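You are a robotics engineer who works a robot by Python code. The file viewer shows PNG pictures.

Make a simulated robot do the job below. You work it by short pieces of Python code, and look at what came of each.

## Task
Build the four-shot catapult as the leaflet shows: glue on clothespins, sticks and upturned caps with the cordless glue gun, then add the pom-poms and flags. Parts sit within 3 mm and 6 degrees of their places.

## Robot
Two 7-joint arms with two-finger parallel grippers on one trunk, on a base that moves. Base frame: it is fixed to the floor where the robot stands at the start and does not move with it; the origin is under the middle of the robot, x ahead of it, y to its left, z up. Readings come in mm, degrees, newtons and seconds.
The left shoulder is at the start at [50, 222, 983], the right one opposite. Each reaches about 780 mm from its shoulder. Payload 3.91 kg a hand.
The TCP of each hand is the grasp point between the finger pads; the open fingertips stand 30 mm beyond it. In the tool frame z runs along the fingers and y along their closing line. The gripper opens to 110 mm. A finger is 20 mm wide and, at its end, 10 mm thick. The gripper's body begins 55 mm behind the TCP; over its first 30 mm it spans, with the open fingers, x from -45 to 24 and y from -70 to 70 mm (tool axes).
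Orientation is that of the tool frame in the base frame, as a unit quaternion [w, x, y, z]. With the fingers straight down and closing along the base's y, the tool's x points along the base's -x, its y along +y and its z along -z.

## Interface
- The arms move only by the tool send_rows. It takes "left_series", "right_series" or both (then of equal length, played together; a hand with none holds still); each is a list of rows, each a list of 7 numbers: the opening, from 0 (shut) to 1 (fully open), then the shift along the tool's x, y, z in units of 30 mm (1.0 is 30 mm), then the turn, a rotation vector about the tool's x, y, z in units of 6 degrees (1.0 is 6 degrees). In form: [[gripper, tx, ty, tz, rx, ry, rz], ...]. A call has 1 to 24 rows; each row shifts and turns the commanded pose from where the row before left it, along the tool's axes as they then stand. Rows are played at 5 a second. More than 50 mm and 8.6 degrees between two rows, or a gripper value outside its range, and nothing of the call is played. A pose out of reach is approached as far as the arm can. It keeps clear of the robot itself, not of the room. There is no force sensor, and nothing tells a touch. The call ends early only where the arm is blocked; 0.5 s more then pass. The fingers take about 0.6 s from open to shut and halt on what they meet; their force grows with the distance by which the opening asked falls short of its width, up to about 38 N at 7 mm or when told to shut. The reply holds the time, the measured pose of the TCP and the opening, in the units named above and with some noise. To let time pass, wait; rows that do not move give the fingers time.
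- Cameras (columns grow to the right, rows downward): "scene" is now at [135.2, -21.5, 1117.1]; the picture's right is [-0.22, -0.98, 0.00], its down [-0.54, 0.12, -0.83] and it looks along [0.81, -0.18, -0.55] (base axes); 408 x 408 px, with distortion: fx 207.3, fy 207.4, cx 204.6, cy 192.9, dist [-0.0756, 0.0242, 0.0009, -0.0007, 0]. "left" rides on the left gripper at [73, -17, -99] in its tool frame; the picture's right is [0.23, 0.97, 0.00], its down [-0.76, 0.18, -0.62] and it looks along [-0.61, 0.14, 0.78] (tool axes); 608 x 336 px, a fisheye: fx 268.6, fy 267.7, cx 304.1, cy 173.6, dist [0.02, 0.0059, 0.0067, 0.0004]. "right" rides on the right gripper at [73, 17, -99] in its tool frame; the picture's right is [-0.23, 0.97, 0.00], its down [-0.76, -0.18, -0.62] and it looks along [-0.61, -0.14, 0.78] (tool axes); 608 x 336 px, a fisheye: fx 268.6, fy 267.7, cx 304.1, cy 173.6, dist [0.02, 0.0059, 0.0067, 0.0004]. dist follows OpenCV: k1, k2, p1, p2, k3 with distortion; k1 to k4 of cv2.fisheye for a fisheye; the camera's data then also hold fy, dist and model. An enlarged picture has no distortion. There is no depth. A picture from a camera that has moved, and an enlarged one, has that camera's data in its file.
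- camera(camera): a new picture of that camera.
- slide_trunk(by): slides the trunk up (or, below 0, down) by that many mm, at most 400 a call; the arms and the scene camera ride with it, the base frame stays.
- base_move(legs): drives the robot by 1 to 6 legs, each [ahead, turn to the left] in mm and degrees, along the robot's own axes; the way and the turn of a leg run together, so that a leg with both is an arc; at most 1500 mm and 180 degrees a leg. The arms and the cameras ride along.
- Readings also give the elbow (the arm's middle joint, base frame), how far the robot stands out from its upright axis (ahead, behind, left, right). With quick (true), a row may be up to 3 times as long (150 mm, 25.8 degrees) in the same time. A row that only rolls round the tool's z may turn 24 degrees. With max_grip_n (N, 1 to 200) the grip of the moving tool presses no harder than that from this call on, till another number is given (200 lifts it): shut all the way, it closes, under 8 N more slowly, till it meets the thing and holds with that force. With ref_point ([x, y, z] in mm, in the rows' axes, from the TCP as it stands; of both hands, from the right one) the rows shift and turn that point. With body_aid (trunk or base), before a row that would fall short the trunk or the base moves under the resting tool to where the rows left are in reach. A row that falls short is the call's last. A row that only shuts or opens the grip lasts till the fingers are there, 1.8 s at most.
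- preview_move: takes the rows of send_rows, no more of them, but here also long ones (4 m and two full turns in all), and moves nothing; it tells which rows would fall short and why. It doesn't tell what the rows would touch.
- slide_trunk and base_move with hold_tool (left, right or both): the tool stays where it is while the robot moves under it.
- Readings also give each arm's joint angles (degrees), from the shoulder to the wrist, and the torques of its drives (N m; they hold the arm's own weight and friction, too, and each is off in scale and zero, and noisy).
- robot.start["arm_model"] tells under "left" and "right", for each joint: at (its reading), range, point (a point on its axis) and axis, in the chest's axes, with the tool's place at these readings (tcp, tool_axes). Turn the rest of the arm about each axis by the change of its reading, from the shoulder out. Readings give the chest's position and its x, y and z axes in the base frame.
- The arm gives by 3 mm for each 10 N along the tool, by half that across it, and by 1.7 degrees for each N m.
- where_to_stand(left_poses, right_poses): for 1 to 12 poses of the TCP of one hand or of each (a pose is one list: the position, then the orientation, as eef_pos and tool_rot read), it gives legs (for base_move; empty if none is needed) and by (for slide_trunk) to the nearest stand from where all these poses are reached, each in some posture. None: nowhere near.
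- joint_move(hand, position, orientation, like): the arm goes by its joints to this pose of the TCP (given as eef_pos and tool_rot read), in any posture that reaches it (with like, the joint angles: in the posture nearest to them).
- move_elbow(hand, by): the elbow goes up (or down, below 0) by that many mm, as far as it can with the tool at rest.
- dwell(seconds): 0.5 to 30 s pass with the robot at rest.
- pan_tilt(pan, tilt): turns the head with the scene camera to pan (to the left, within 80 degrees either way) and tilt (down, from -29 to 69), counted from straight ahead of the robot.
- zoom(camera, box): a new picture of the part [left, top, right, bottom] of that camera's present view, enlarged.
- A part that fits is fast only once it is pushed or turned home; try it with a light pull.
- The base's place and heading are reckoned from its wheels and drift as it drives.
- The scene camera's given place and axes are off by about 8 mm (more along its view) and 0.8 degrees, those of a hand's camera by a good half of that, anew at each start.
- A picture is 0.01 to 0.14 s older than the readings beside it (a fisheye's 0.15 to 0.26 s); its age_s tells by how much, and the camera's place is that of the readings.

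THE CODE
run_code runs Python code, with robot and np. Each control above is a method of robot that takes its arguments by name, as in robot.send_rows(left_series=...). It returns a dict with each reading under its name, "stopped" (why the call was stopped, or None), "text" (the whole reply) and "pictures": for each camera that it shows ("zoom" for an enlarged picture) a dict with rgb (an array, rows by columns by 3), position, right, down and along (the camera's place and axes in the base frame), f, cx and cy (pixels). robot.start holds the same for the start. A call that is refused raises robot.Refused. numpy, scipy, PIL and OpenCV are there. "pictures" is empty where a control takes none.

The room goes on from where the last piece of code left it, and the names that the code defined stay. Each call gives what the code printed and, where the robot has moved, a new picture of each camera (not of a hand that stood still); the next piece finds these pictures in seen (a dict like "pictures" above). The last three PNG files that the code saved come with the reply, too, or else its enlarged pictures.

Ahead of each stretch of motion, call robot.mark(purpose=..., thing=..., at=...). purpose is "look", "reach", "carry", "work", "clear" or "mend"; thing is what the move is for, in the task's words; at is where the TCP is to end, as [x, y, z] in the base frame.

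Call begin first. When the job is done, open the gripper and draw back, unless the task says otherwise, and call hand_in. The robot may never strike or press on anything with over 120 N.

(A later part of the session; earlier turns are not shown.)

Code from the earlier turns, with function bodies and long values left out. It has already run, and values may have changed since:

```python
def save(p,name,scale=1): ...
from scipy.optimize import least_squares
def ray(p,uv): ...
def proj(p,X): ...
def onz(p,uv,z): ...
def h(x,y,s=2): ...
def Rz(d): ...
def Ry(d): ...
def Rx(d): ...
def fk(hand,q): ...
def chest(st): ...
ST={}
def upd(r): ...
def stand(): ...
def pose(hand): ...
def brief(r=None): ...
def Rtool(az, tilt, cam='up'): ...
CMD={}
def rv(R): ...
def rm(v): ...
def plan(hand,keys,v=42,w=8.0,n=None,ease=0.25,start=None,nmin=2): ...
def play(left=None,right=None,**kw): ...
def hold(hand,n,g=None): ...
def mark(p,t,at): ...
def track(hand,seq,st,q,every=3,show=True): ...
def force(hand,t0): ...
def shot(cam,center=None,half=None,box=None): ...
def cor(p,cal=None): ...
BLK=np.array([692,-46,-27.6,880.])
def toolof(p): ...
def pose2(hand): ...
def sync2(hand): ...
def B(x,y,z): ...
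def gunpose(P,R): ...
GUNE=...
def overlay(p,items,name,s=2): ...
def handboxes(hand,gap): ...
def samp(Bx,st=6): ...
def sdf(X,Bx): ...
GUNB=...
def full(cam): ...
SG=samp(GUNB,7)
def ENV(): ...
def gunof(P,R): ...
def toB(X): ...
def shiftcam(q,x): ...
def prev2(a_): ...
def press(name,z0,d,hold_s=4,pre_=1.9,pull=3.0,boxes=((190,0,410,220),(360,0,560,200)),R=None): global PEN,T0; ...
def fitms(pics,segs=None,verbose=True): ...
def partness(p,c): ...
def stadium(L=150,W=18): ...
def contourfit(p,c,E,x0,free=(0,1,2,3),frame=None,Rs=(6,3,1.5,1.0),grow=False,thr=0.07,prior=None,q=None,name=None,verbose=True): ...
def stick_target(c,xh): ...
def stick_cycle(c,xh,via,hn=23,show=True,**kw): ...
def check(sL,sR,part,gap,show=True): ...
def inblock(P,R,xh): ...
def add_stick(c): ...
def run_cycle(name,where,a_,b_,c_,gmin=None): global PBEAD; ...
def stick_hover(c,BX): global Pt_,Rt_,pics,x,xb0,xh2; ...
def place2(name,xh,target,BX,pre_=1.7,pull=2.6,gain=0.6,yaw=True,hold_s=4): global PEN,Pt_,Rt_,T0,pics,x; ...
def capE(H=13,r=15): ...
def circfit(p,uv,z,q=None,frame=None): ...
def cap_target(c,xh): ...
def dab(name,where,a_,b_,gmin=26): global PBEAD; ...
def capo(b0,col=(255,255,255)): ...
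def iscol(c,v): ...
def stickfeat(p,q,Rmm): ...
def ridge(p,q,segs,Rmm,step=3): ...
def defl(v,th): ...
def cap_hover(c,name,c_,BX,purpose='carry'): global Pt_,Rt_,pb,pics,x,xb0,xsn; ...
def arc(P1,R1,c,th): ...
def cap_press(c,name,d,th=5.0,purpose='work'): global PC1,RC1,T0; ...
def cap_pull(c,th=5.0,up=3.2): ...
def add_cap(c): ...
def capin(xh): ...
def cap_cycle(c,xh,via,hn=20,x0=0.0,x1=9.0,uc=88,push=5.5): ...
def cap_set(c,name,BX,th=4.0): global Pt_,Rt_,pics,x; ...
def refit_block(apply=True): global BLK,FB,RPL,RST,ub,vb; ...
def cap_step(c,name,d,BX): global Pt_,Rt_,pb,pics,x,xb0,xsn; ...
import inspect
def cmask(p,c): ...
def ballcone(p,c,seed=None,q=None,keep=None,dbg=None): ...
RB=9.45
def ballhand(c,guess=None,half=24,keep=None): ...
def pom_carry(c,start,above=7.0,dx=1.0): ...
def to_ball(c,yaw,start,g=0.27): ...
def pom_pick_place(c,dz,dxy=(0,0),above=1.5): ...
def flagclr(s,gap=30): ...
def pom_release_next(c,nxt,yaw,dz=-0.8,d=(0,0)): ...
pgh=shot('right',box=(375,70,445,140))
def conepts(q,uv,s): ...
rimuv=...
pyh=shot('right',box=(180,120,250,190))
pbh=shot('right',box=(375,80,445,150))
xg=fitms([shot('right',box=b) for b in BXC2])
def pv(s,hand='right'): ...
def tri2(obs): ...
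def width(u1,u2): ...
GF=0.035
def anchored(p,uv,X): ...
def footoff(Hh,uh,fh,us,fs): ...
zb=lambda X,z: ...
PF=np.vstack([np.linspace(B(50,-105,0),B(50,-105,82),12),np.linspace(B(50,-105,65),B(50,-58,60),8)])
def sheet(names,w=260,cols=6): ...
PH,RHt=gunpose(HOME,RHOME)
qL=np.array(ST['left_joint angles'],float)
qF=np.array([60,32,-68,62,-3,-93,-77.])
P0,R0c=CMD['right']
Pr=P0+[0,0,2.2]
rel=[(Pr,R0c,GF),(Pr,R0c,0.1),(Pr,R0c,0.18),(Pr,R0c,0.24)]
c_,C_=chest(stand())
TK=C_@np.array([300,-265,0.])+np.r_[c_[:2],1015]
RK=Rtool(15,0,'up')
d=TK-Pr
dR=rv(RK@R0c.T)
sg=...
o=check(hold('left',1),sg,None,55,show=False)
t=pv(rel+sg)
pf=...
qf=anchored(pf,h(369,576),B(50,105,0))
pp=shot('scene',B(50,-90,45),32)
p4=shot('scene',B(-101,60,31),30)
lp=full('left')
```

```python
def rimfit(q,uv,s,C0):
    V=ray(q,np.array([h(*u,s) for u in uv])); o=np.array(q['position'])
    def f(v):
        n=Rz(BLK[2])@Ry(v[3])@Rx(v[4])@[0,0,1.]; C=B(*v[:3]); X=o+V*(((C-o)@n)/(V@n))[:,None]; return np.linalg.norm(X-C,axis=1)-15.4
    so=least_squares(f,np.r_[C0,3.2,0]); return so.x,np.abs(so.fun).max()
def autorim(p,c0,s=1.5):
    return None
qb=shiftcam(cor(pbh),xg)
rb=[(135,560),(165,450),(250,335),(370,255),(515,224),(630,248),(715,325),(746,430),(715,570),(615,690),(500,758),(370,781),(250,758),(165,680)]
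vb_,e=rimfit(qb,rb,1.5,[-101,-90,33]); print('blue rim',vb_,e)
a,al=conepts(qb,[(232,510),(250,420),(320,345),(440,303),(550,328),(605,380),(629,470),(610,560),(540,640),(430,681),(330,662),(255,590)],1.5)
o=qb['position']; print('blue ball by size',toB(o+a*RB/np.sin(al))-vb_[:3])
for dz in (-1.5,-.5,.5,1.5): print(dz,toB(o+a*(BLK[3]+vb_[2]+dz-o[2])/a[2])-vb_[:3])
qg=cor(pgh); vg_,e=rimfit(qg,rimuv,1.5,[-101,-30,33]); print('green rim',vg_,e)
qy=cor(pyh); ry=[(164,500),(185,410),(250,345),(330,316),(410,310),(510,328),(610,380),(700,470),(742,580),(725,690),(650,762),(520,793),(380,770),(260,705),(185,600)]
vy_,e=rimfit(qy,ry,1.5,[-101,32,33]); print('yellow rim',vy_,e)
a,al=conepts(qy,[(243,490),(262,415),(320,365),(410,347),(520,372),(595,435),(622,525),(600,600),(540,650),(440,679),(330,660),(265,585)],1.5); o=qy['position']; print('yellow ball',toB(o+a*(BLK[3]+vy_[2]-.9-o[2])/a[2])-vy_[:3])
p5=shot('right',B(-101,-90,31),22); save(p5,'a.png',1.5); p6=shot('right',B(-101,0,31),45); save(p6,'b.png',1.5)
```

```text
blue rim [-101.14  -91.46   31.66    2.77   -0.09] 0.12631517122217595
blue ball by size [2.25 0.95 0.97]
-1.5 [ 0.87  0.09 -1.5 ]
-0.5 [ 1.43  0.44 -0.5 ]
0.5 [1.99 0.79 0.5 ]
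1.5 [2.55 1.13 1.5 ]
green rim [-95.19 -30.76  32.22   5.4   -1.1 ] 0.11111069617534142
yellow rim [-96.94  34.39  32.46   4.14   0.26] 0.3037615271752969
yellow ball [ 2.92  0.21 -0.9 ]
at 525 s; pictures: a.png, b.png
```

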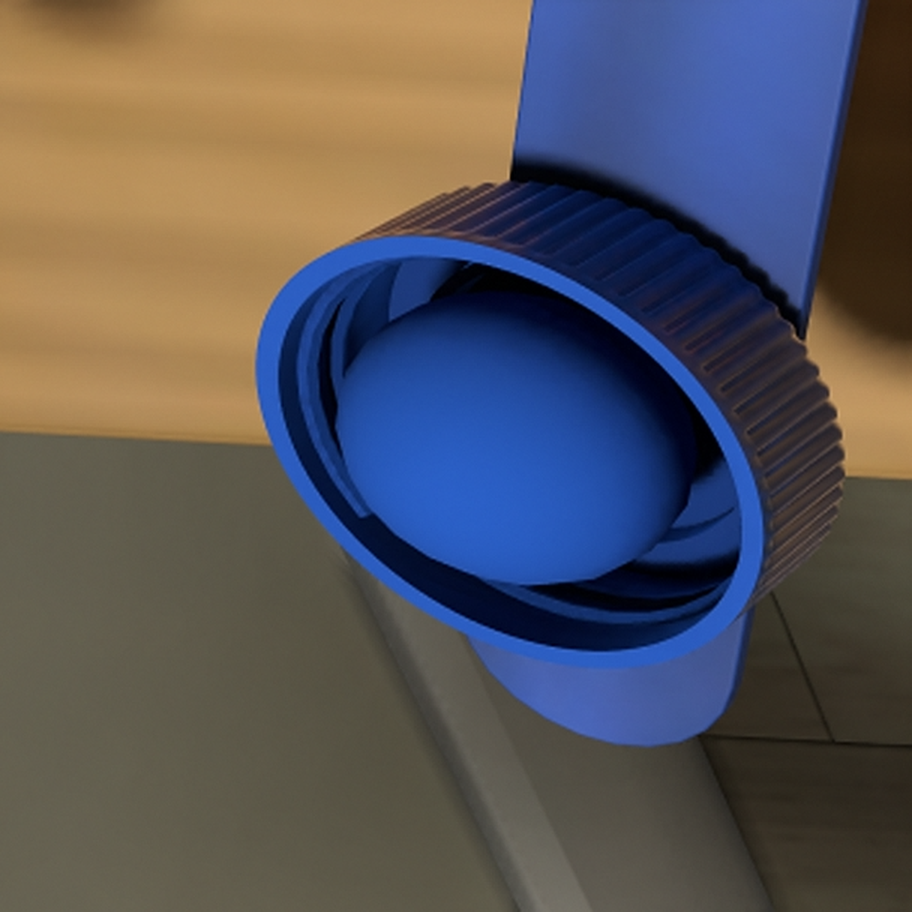

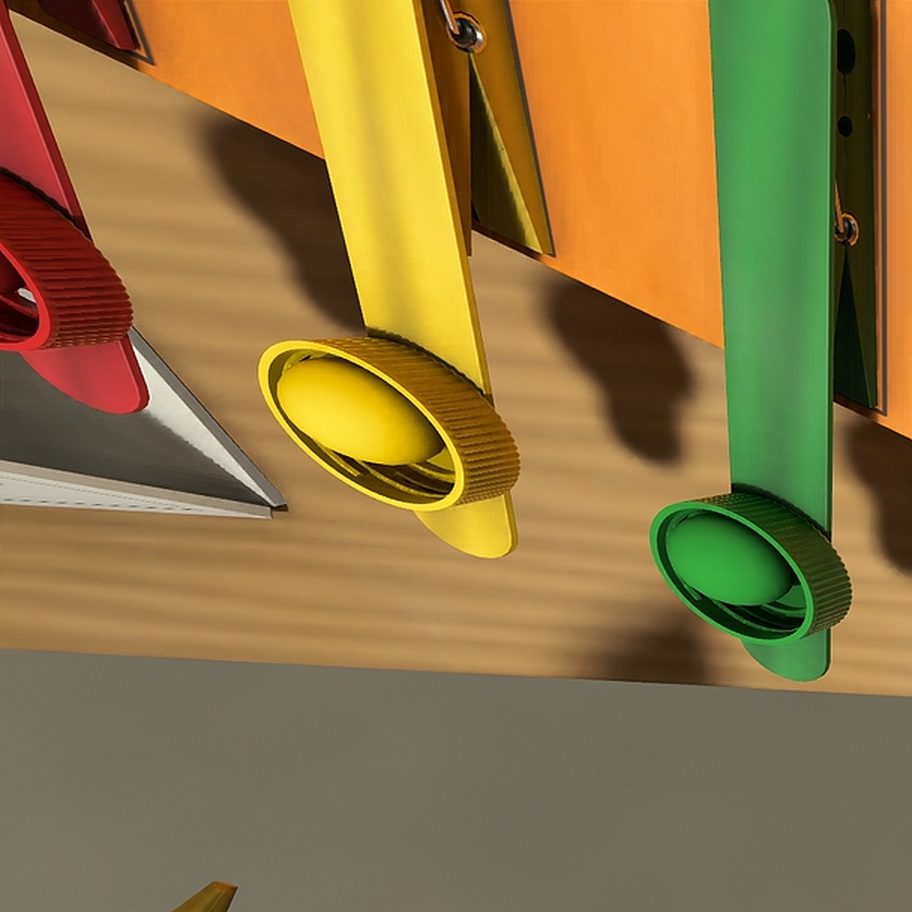

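```python
mark('carry','glue gun',PH)
r=upd(robot.move_elbow(hand='left',by=80)); print(r['stopped']); brief(); print(ST['stands out'])
c_,C_=chest(stand())
def armpts(hand,q=None):
    P,R,pts,_=fk(hand,np.array(ST[hand+'_joint angles']) if q is None else q); return np.vstack([np.linspace(pts[1],pts[3],8),np.linspace(pts[3],pts[5],8)]),P,R
OBS=np.vstack([PF,np.linspace(B(50,105,0),B(50,105,82),12)]+[np.linspace(B(-125,y,42),B(25,y,25),10) for y in (-90,-30,30,90)]+[np.linspace([600,y,850],[765,y,1100],12) for y in (150,200,260,330,400)])
for hand in ('left','right'):
    A,P,R=armpts(hand); best=1e9; bg=1e9
    for hd in np.arange(32.5,-82,-3):
        X=A@Rz(hd).T+c_; best=min(best,np.linalg.norm(X[:,None]-OBS,axis=2).min())
        Pw,Rw=Rz(hd)@P+c_,Rz(hd)@R; bg=min(bg,sdf((OBS-Pw)@Rw,handboxes(hand,55)))
        if hand=='left': Pg,Rg=gunof(Pw,Rw); bg=min(bg,sdf((OBS-Pg)@Rg,GUNB))
    print(hand,'arm axis clr',round(best),'hand/gun clr',round(bg))
```

```text
None
t 525.8 stopped None base [193.2, -185.0, 32.5] chest [189.1, -184.9, 1152.9]
left [ 428.3   10.1 1068.3] z [0.35, -0.66, -0.665] x [0.737, 0.632, -0.239] gap 26.7 q [59.0, 43.4, -45.1, 131.9, 99.3, -74.0, -85.2] elbow [177.9, 301.1, 1047.8]
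right [ 587.6 -250.3 1014.5] z [0.004, 0.001, -1.0] x [0.965, 0.262, 0.004] gap 55.0 q [88.1, 75.8, -75.2, 135.3, -81.2, 99.3, 77.6] elbow [579.9, -536.3, 1154.9]
[407.0, 293.0, 488.0, 569.0]
left arm axis clr 87 hand/gun clr 58
right arm axis clr 274 hand/gun clr 105
at 526 s; pictures: scene
```

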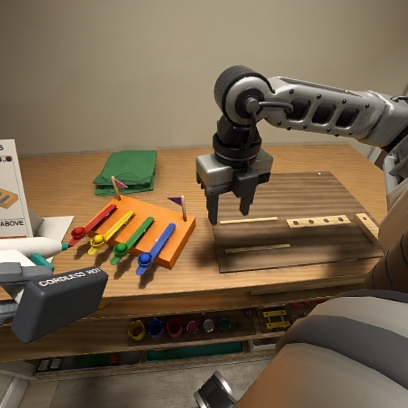

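```python
r=upd(robot.move_elbow(hand='left',by=38)); print(r['stopped'],ST['left_elbow'],ST['left_joint angles'],ST['stands out'])
A,P,R=armpts('left'); best=min(np.linalg.norm((A@Rz(hd).T+c_)[:,None]-OBS,axis=2).min() for hd in np.arange(32.5,-82,-2)); print(best)
REF_BEFORE=shot('scene',B(-20,0,30),75); st0=stand(); PL0={k:(C_.T@(CMD[k][0]-np.r_[st0[:2],0]),C_.T@CMD[k][1]) for k in CMD}
if best>105:
    r=upd(robot.base_move(legs=[[0,-110]])); print(r['stopped']); brief()
    r=upd(robot.pan_tilt(pan=45,tilt=36)); brief(); save(full('scene'),'a.png',2)
```

```text
None [162.7, 316.8, 1087.2] [69.0, 49.2, -57.1, 132.0, 103.7, -64.8, -87.3] [406.0, 293.0, 506.0, 569.0]
127.56680198970369
None
t 531.8 stopped None base [191.0, -185.6, -77.7] chest [189.8, -184.4, 1153.4]
left [ 288.4 -478.1 1067.8] z [-0.74, -0.097, -0.666] x [0.336, -0.911, -0.24] gap 26.7 q [68.8, 49.2, -56.9, 132.1, 103.5, -64.8, -87.3] elbow [667.2, -333.9, 1089.8]
right [ -11.3 -534.9 1013.9] z [-0.004, -0.001, -1.0] x [-0.095, -0.996, 0.002] gap 55.0 q [87.8, 75.6, -75.3, 135.4, -81.5, 99.3, 78.0] elbow [-275.9, -429.2, 1154.9]
t 533.7 stopped None base [191.0, -185.6, -77.7] chest [189.8, -184.5, 1153.4]
left [ 288.3 -478.3 1067.8] z [-0.74, -0.097, -0.666] x [0.336, -0.911, -0.24] gap 26.7 q [68.8, 49.2, -56.9, 132.1, 103.5, -64.8, -87.3] elbow [667.2, -333.9, 1089.8]
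right [ -11.3 -534.9 1013.9] z [-0.004, -0.001, -1.0] x [-0.095, -0.996, 0.002] gap 55.0 q [87.8, 75.6, -75.3, 135.4, -81.5, 99.3, 78.0] elbow [-275.9, -429.2, 1154.9]
at 534 s; pictures: scene, right, left, a.png
```

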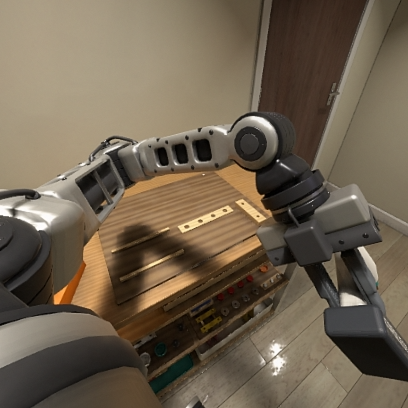

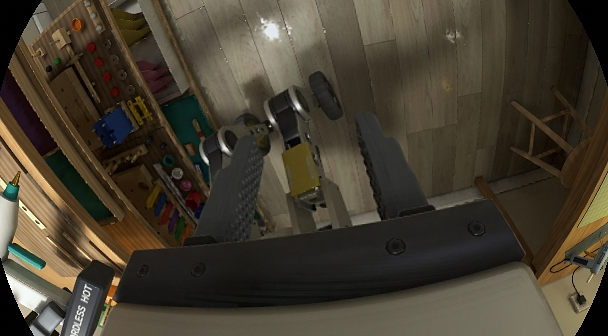

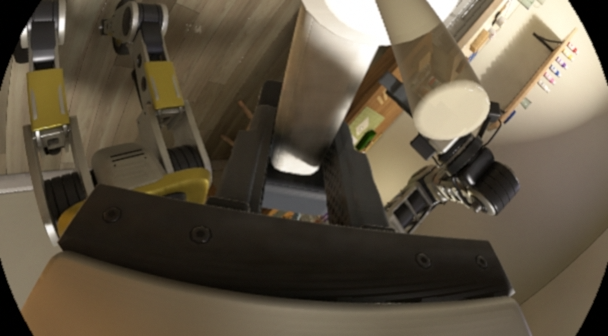

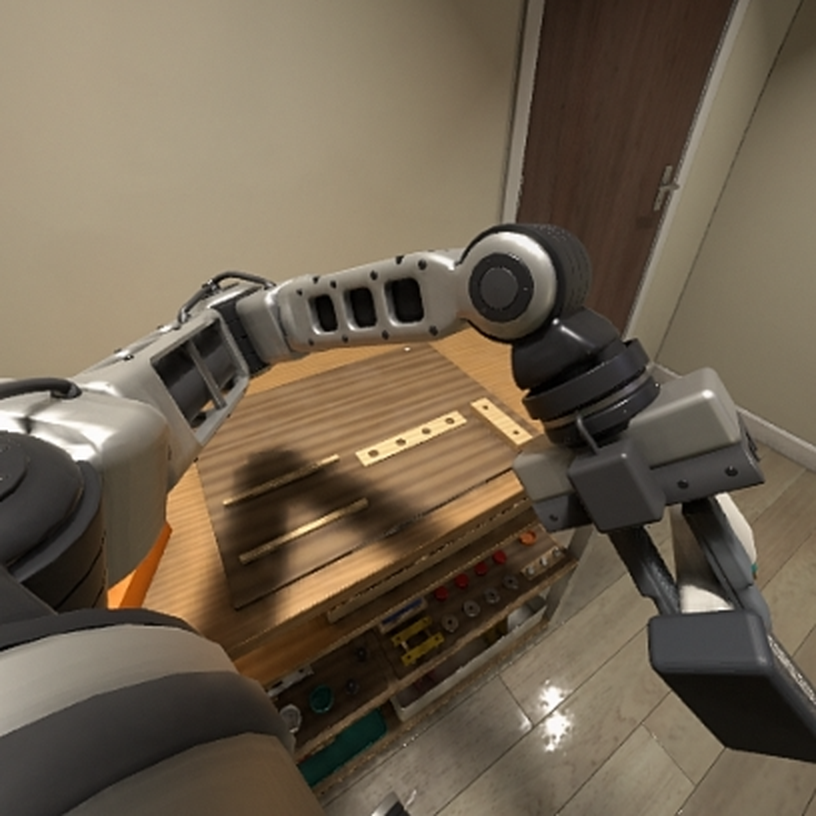

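```python
pz1=shot('scene',box=(170,155,280,265)); save(pz1,'a.png',2); print(ST['chest position'],[k for k in ST])
sync2('left'); sync2('right'); print(CMD['left'][0],gunof(*CMD['left']))
pl=full('left'); overlay(pl,[(GUNE,*gunof(*toolof(pl)),(255,0,0))],'b.png',2)
```

```text
[189.8, -184.5, 1153.4] ['stopped', 'time', 'left_eef_pos', 'left_tool_rot', 'left_finger_gap', 'left_joint angles', 'left_joint torques', 'left_elbow', 'right_eef_pos', 'right_tool_rot', 'right_finger_gap', 'right_joint angles', 'right_joint torques', 'right_elbow', 'trunk travel left (down, up)', 'robot x, y, heading', 'stands out', 'chest position', 'chest axes', 'head pan, tilt', "left joints allow a turn about the tool's z of", 'left hand out of reach, approached as far as the arm can', "right joints allow a turn about the tool's z of"]
[ 286.88 -476.7  1067.41] (array([ 243.15, -447.7 , 1048.09]), array([[-0.58,  0.58,  0.57],
       [-0.41,  0.4 , -0.82],
       [-0.71, -0.71,  0.  ]]))
at 534 s; pictures: a.png, b.png
```

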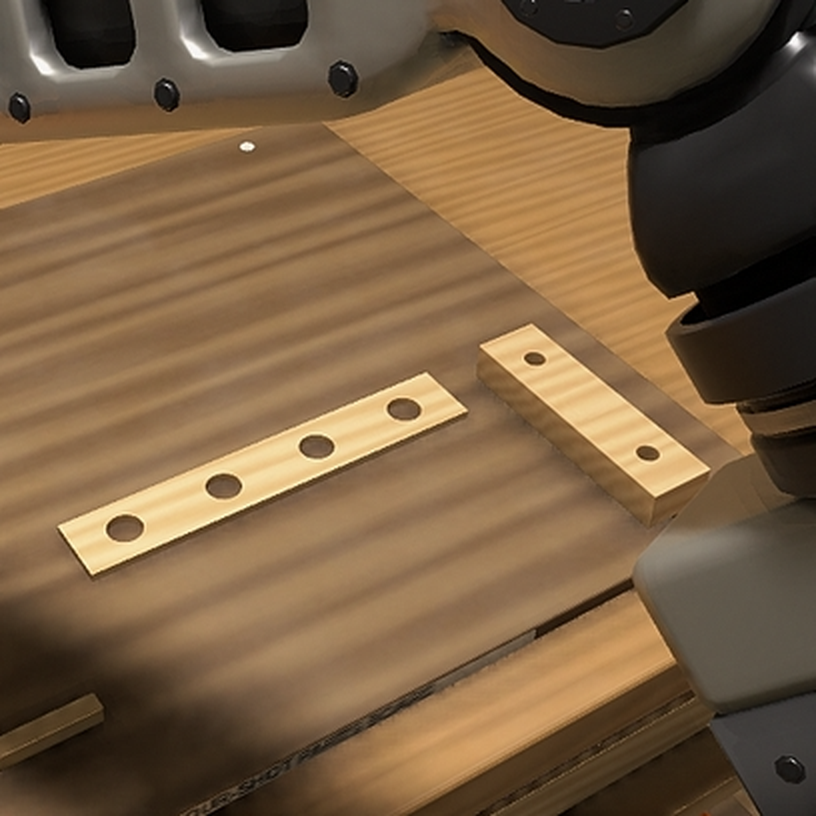

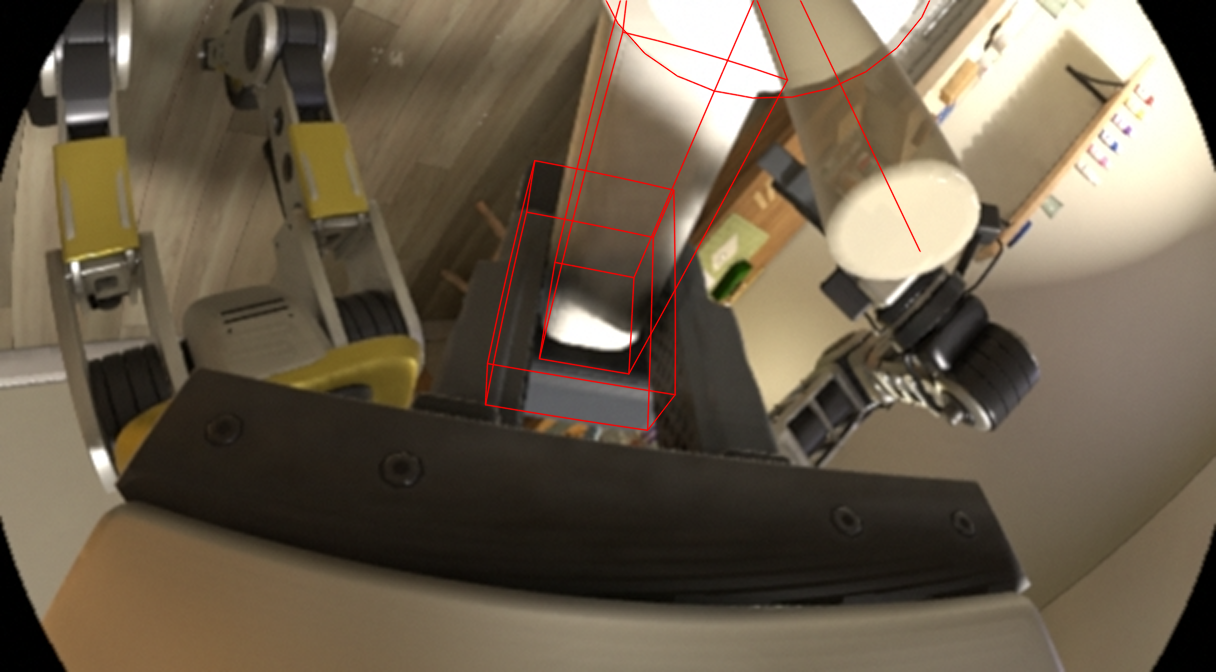

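```python
q=cor(pz1)
now=np.array([onz(q,h(534,358),866.3),onz(q,h(647,453),866.3),onz(q,h(125,528),852.5),onz(q,h(403,409),852.5)]); old=np.array([[648.4,-657.6],[577.9,-656.9],[663.8,-464],[662.9,-599.]]); print(now,now[:,:2]-old,'BR',onz(q,h(316,116),850))
so=least_squares(lambda v:(old@Rz(v[2])[:2,:2].T+v[:2]-now[:,:2]).ravel(),[0,0,0]); W=lambda X:Rz(so.x[2])@np.array(X,float)+np.r_[so.x[:2],0]; print(so.x,np.round(so.fun,1))
HOME=W([790,-657,850]); RHOME=Rz(-1.5+so.x[2]); PH,RHt=gunpose(HOME,RHOME); print(HOME,PH)
P0,R0c=CMD['left']; dR=rv(RHt@R0c.T); print(np.degrees(dR),np.degrees(np.linalg.norm(dR)))
STANDP=np.array([W([x,y,866.5]) for x in np.linspace(558,668,12) for y in (-642,-657,-672)]); OBSW=np.array([W(x) for x in OBS[:72]])
def evalL(s,show=True):
    q=np.array(ST['left_joint angles'],float); c_,C_=chest(stand()); out=[]
    for x in s:
        q,w=track('left',[x],stand(),q,show=False); A,_,_=armpts('left',q); A=A@C_.T+c_; Pg,Rg=gunof(x[0],x[1]); Xg=SG@Rg.T+Pg; Xh=samp(handboxes('left',27),12)@x[1].T+x[0]
        ov=lambda X:(X[X[:,0]>495][:,2].min()-850) if (X[:,0]>495).any() else 999
        out.append(np.r_[q,w,ov(Xg),ov(Xh),sdf((STANDP-x[0])@x[1],handboxes('left',27)),sdf((STANDP-Pg)@Rg,GUNB),np.linalg.norm(A[:,None]-OBSW,axis=2).min(),A[:,2].min(),sdf((Xg-CMD['right'][0])@CMD['right'][1],handboxes('right',55))])
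    out=np.array(out)
    if show: print('q1..q7, err, gun over board, hand over board, hand-stand, gun-stand, arm-catapult, arm zmin, gun-Rhand'); print(np.round(out[::-1][::2][::-1]).astype(int))
    return out
Th=PH+[0,0,14]
keys=[(np.array([380,-590,1060.]),rm(.3*dR)@R0c,0),(np.array([560,-670,1020.]),rm(.65*dR)@R0c,0),(PH+[-45,0,70],rm(.95*dR)@R0c,0),(PH+[-4,0,34],RHt,0),(Th,RHt,0)]
sL=plan('left',keys,w=7.5); print(len(sL)); o=evalL(sL); print(pv(sL,'left'))
```

```text
[[ 639.38 -664.23  866.3 ]
 [ 568.8  -661.98  866.3 ]
 [ 659.53 -471.35  852.5 ]
 [ 655.96 -606.27  852.5 ]] [[-9.02 -6.63]
 [-9.1  -5.08]
 [-4.27 -7.35]
 [-6.94 -7.27]] BR [ 884.73 -720.19  850.  ]
[ 7.61  9.07 -1.42] [ 0.1 -0.2  0.2  0.   0.2  0.1 -0.5  0.1]
[ 781.07 -667.33  850.  ] [ 753.8  -665.94  898.8 ]
[-11.23 -98.72  74.73] 124.32415885697571
19
q1..q7, err, gun over board, hand over board, hand-stand, gun-stand, arm-catapult, arm zmin, gun-Rhand
[[  70   48  -58  131  102  -66  -85    0  999  335  275  277  209 1092  153]
 [  78   46  -62  125   96  -74  -81    0  999  368  272  231  233 1115  193]
 [  85   44  -68  118   88  -82  -77    0  999  397  246  178  252 1140  251]
 [  91   43  -76  112   80  -87  -76    0  144  295  197  144  267 1153  307]
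 [  95   42  -85  104   71  -90  -77    0  103  159  152  100  274 1153  384]
 [  97   41  -94   97   61  -92  -75    0   87  141  124   71  277 1153  467]
 [  97   41 -102   93   52  -94  -71    0   80  128  111   63  277 1141  543]
 [  94   40 -109   85   42  -97  -66    0   73  112  100   71  274 1090  589]
 [  87   37 -112   70   32  -94  -63    0   49   80   63   78  267 1022  640]
 [  80   34 -109   61   28  -91  -62    0   14   39   29   90  259  978  657]]
every row is in reach
at 534 s; pictures: scene
```

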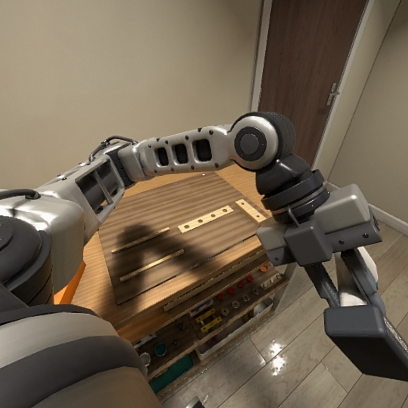

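```python
mark('carry','glue gun',PH); play(left=sL)
Pg,Rg=gunof(*pose2('left')); print(Pg,np.degrees(rv(Rg)))
ps=shot('scene',HOME+[0,0,60],40); overlay(ps,[(GUNE,Pg,Rg,(255,0,0))],'a.png',2); save(full('left'),'b.png',2)
```

```text
left t 538.1 at [ 756.7 -666.3  914.5] err [ 2.9  -0.36  1.7 ] rot err [ 0.2  0.  -0.3] gap 26.7 q [77.0, 35.9, -102.3, 60.9, 22.9, -91.9, -65.4] elb [622.8, -392.4, 1091.6]
[ 782.92 -666.71  866.95] [ 0.1   0.1  -3.18]
at 538 s; pictures: scene, left, a.png, b.png
```

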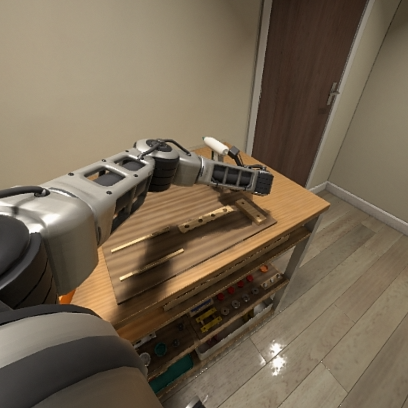

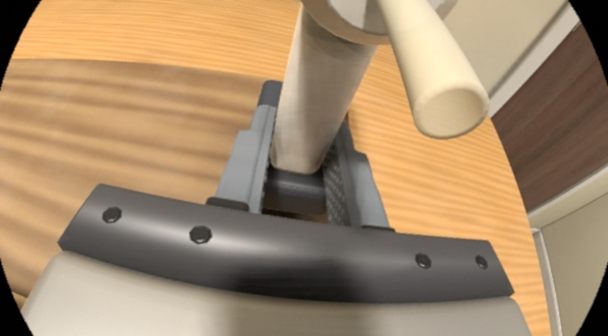

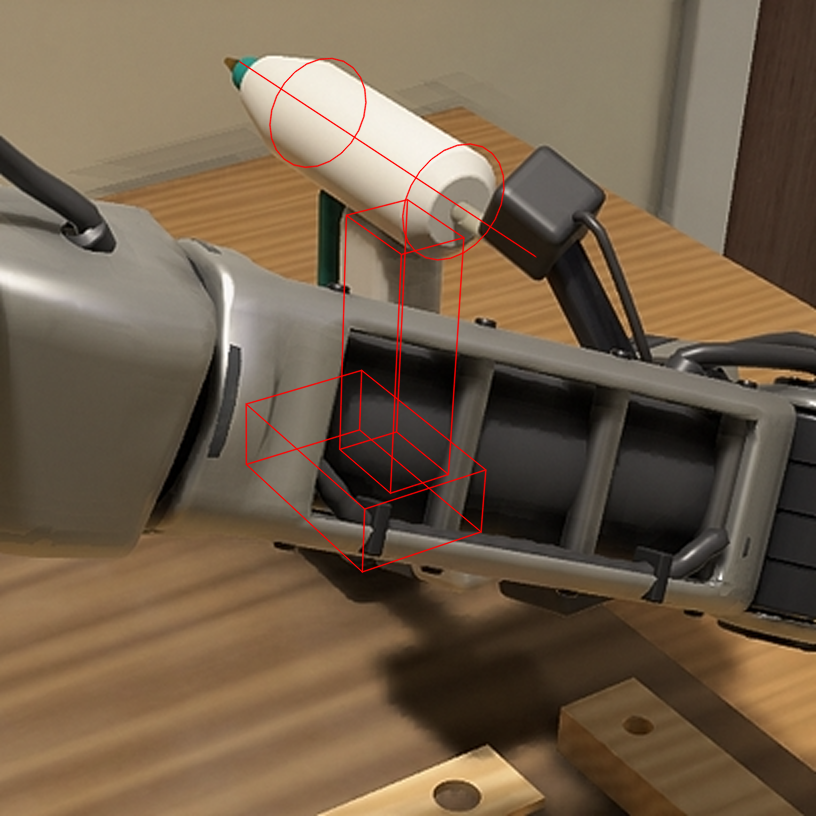

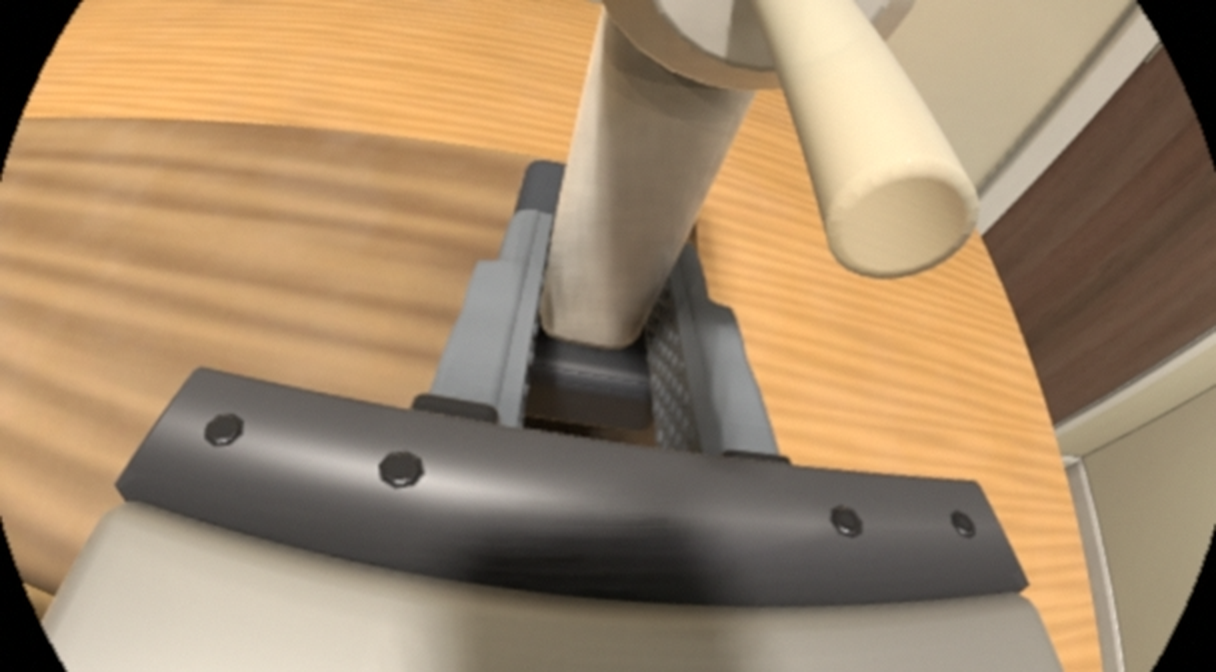

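```python
P0,R0c=CMD['left']; zA=pose2('left')[0][2]; TA=np.array(ST['left_joint torques'])
play(left=[(P0+[-1,0,-dz],R0c,0) for dz in (5,10,13,15,16.5,16.5)]); zB=pose2('left')[0][2]; print('went down',zA-zB,'force',force('left',TA),gunof(*pose2('left'))[0])
lA=full('left'); pA=shot('left',box=(240,140,360,230)); save(pA,'a.png',1.3)
```

```text
left t 539.6 at [ 754.3 -667.8  899. ] err [ 1.5  -1.86  2.7 ] rot err [-0.1 -0.2 -0.2] gap 26.7 q [75.1, 34.4, -102.4, 58.5, 22.2, -90.8, -63.9] elb [612.9, -396.7, 1077.4]
went down 16.702519029999962 force [-0.52 -1.69 -0.18] [ 782.77 -667.6   850.39]
at 540 s; pictures: scene, left, a.png
```

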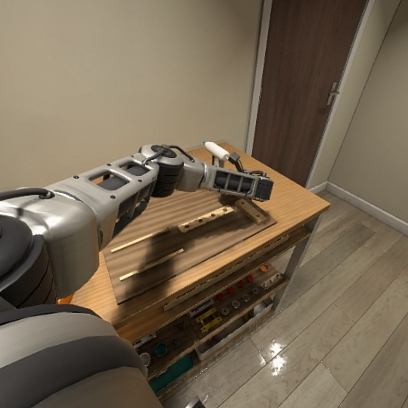

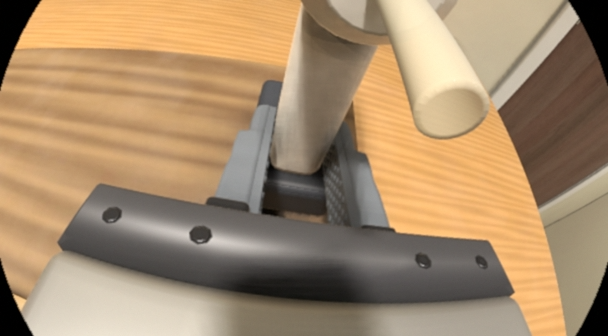

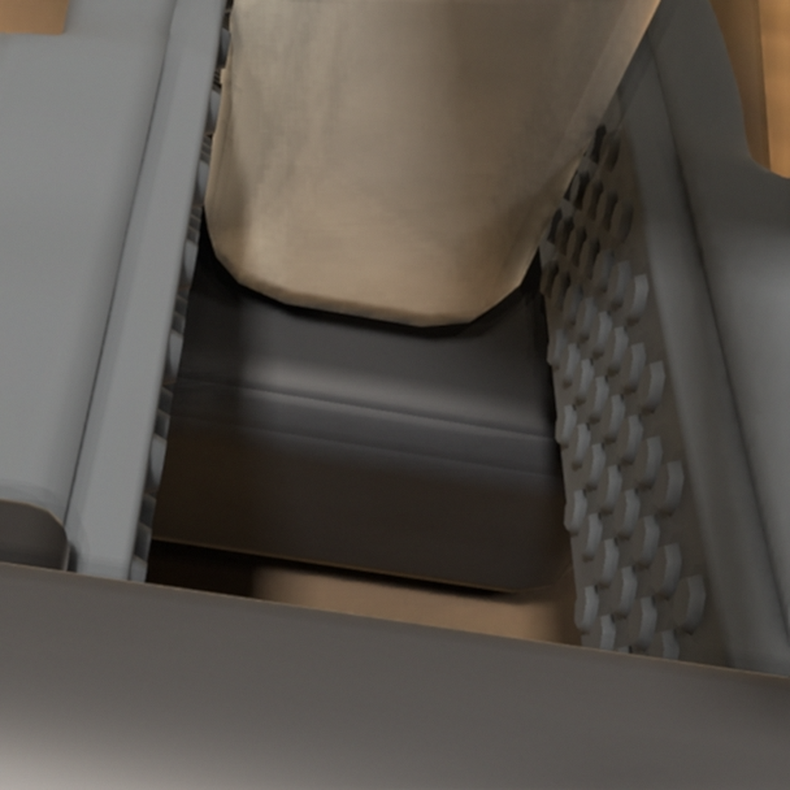

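```python
P0,R0c=CMD['left']; zA=pose2('left')[0][2]; TA=np.array(ST['left_joint torques'])
play(left=[(P0+[0,0,-dz],R0c,0) for dz in (1.5,3,3)]); zB=pose2('left')[0][2]; print('went down',zA-zB,'force',force('left',TA),np.array(ST['left_joint torques'])-TA,gunof(*pose2('left'))[0])
lB=full('left'); pB=shot('left',box=(240,140,360,230)); save(np.hstack([pA['rgb'],pB['rgb']]),'a.png',1.1); save(np.abs(lA['rgb'].astype(int)-lB['rgb'])*4%256,'b.png',2)
```

```text
left t 540.3 at [ 754.7 -667.6  899. ] err [ 1.9  -1.66  5.7 ] rot err [-0.1 -0.3 -0.2] gap 26.7 q [74.9, 34.2, -102.3, 58.0, 22.2, -90.6, -63.9] elb [615.4, -395.1, 1079.8]
went down -0.9158994699999994 force [-0.52  2.34  4.89] [-1.89 -1.05 -0.55  0.1   1.04  0.71  0.02] [ 781.99 -667.67  851.38]
at 540 s; pictures: scene, a.png, b.png
```

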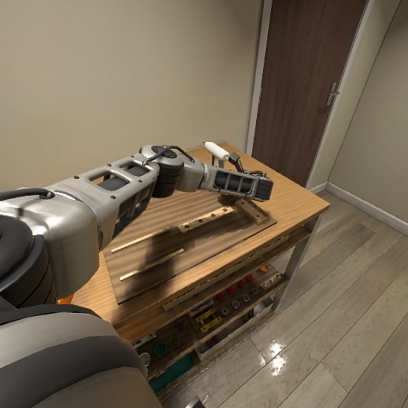

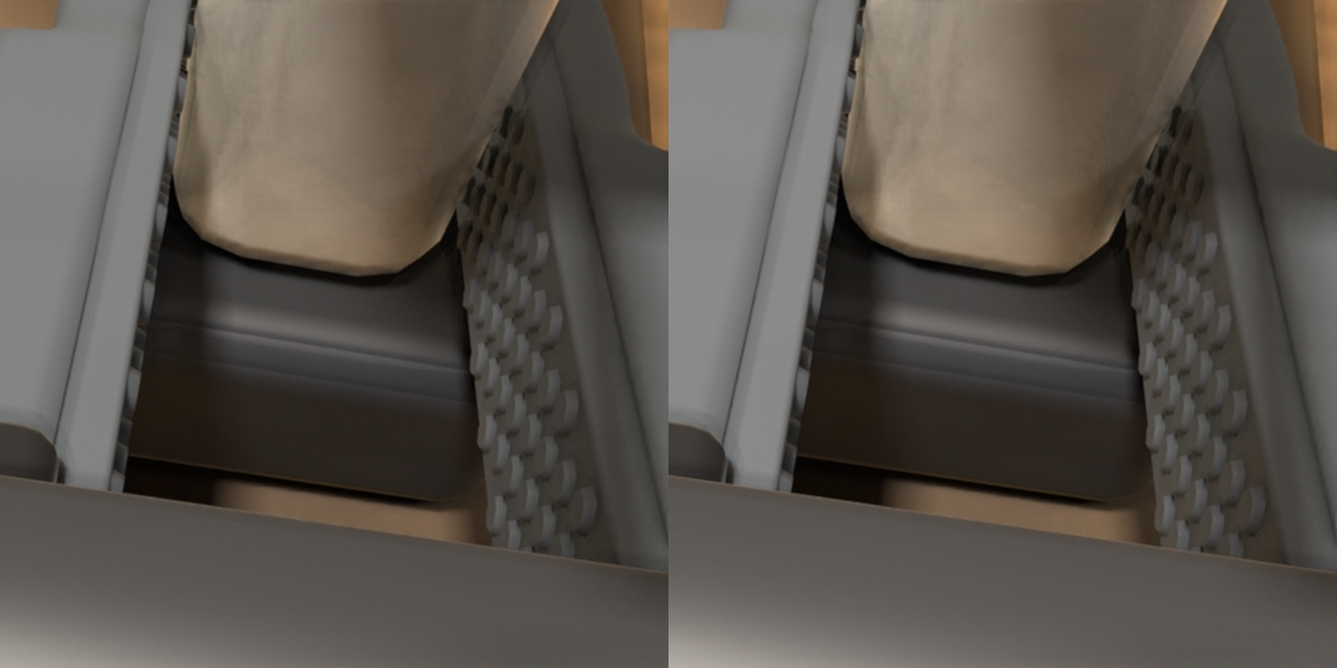

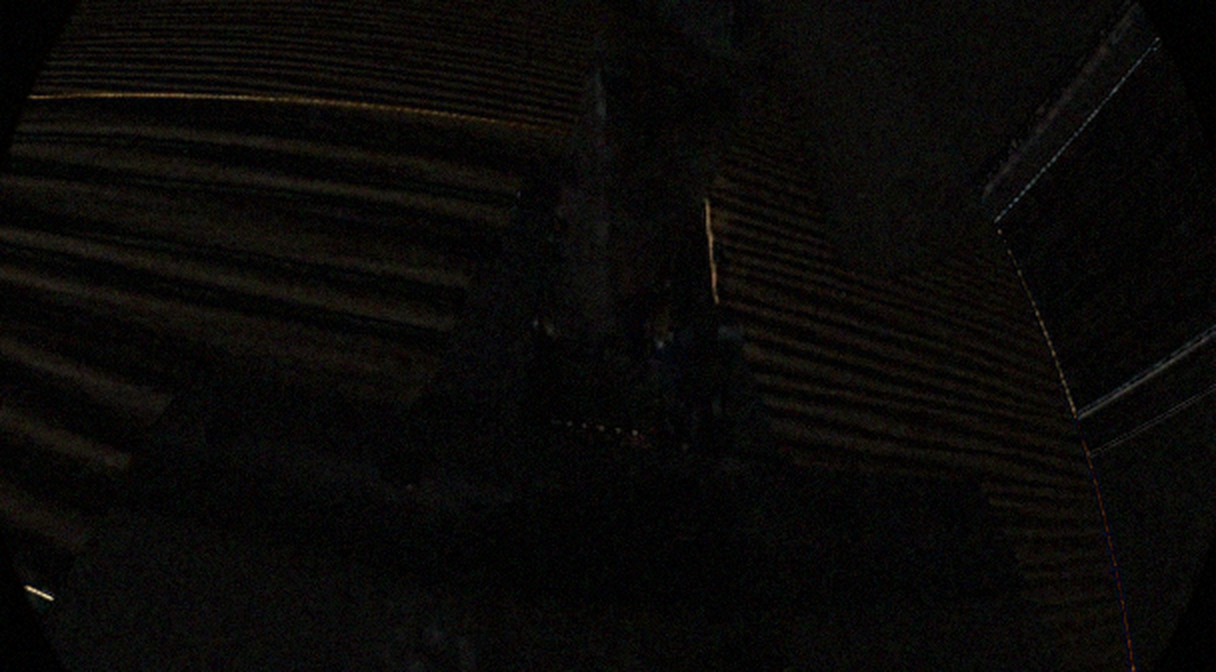

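```python
P0,R0c=CMD['left']; P1=P0+[0,0,2.5]; bk=-R0c[:,2]
rel=[(P1,R0c,0.0),(P1,R0c,0.25),(P1,R0c,0.4),(P1,R0c,0.55),(P1,R0c,0.55)]
Pend=P1+[-190,45,125]; Rend=Rz(-15)@Ry(15)@R0c
sL=plan('left',[(P1+bk*45,R0c,.55),(P1+bk*95+[0,5,22],Rz(-3)@Ry(3)@R0c,.6),(Pend,Rend,.7)],start=rel[-1])
Pg,Rg=gunof(*pose('left')); off=pose('left')[0]-P1; Xg=SG@Rg.T+Pg
print('hand-gun',[round(sdf((Xg-x[0]-off)@x[1],handboxes('left',x[2]*110))) for x in rel[-1:]+sL],'hand-stand',[round(sdf((STANDP-x[0]-off)@x[1],handboxes('left',60))) for x in rel[-1:]+sL])
q,w=track('left',sL,stand(),ST['left_joint angles'],every=3); t=pv(rel+sL,'left'); print(t)
if 'every row' in t:
    mark('clear','glue gun',Pend); play(left=rel); lC=full('left'); save(lC,'a.png',1.5)
    if ST['left_finger_gap']>50:
        play(left=sL); save(full('left'),'b.png',2); ps=shot('scene',HOME+[0,0,60],45); overlay(ps,[(GUNE,np.array([774.7,-670.2,850]),Rz(-1.2),(255,0,0))],'c.png',2)
```

```text
hand-gun [6, 9, 21, 43, 45, 80, 108, 120] hand-stand [16, 15, 25, 58, 85, 110, 126, 133]
[ 673.24 -658.34  942.14] [  80   35 -100   77   25 -106  -63] 0.0 [ 624.05 -397.63 1102.45]
[ 574.09 -626.17 1013.75] [  95   38 -103  103   45 -112  -59] 0.0 [ 635.25 -391.45 1169.06]
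[ 562.8  -620.94 1020.8 ] [ 100   37 -106  106   50 -111  -57] 0.0 [ 632.73 -391.68 1187.85]
every row is in reach
left t 542.0 at [ 754.6 -667.6  898.6] err [ 1.8  -1.66  2.8 ] rot err [ 0.  -0.2 -0.3] gap 60.4 q [75.0, 34.2, -102.3, 58.2, 22.2, -90.7, -64.0] elb [615.4, -395.1, 1079.8]
left t 543.9 at [ 562.7 -621.5 1024.5] err [-0.1  -0.56  3.7 ] rot err [ 0.2 -0.4 -0.2] gap 77.2 q [91.4, 39.1, -96.4, 105.7, 42.2, -115.2, -62.3] elb [636.4, -389.8, 1159.8]
at 544 s; pictures: scene, left, a.png, b.png, c.png
```

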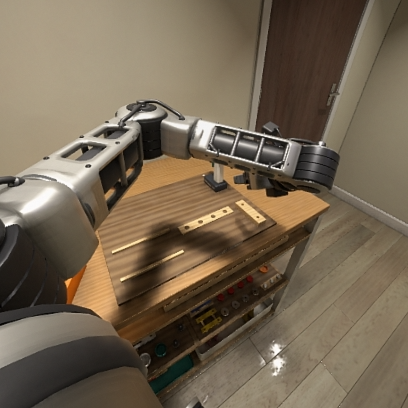

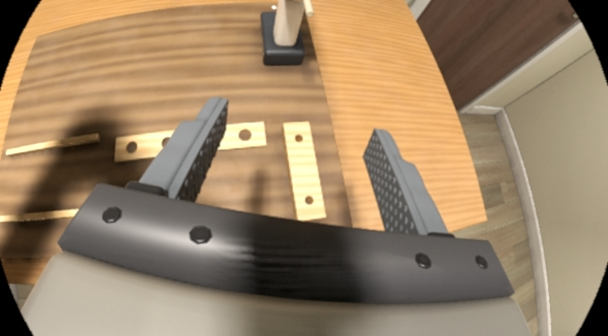

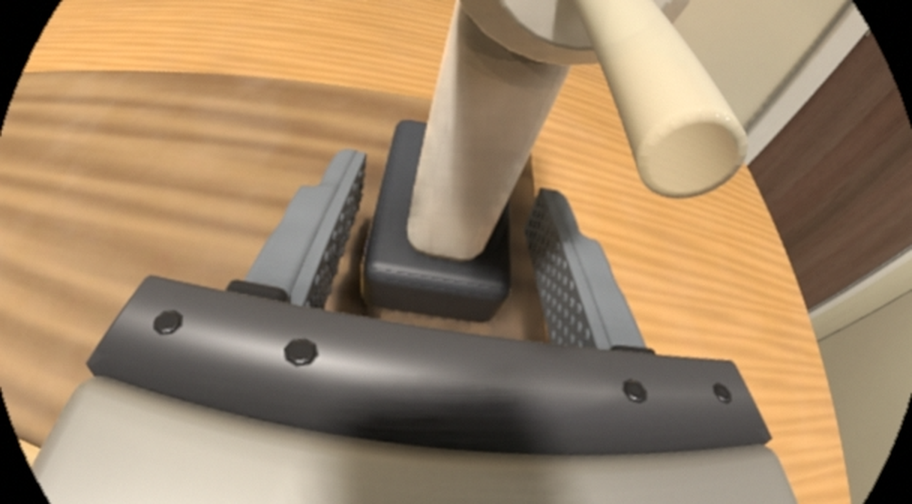

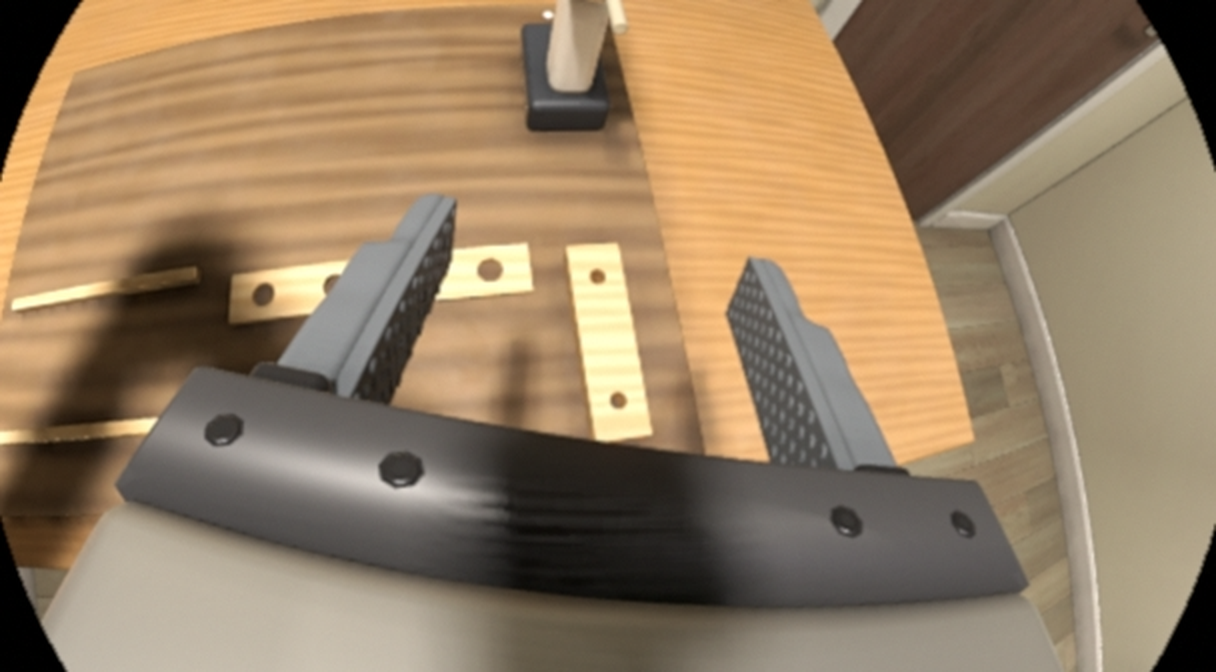

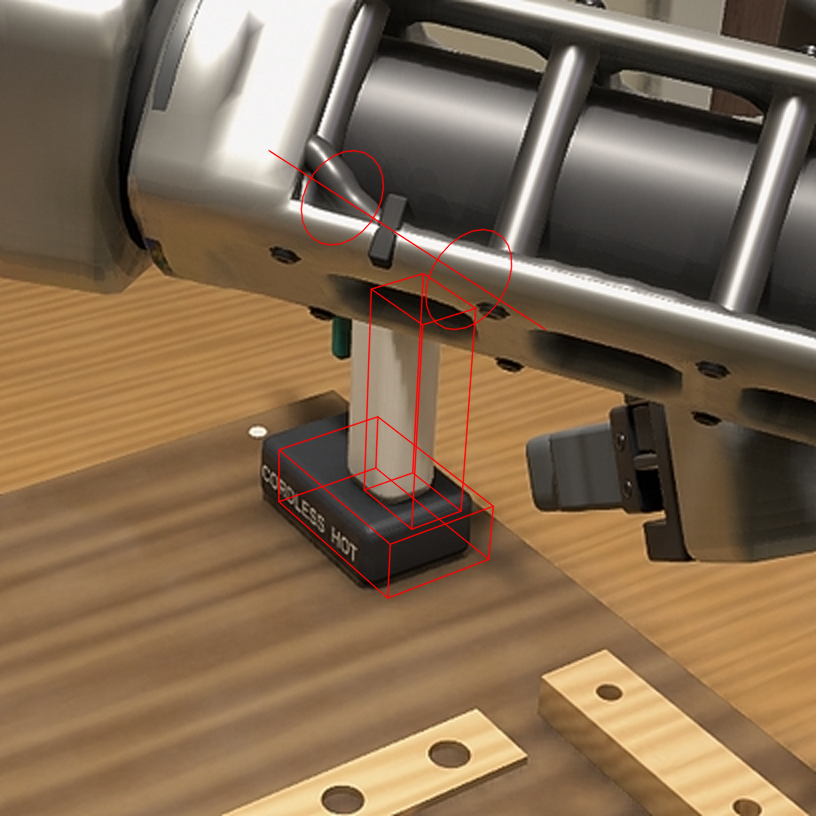

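```python
Xc=W(B(-30,0,40)); 
for cam in ('right','left','scene'):
    p=full(cam); v=Xc-p['position']; print(cam,proj(p,Xc),np.degrees(np.arccos(v@p['along']/np.linalg.norm(v))),p['rgb'].shape)
save(full('right'),'a.png',2); save(shot('scene',box=(20,230,140,350)),'b.png',2)
try: save(shot('right',box=(0,210,130,336)),'c.png',1.5)
except Exception as e: print(e)
```

```text
right [142.55 332.04] 47.46022696497548 (336, 608, 3)
left [-110.94  172.92] 79.49710534993274 (336, 608, 3)
scene [ -8.54 286.85] 49.93414842675788 (408, 408, 3)
at 544 s; pictures: a.png, b.png, c.png
```

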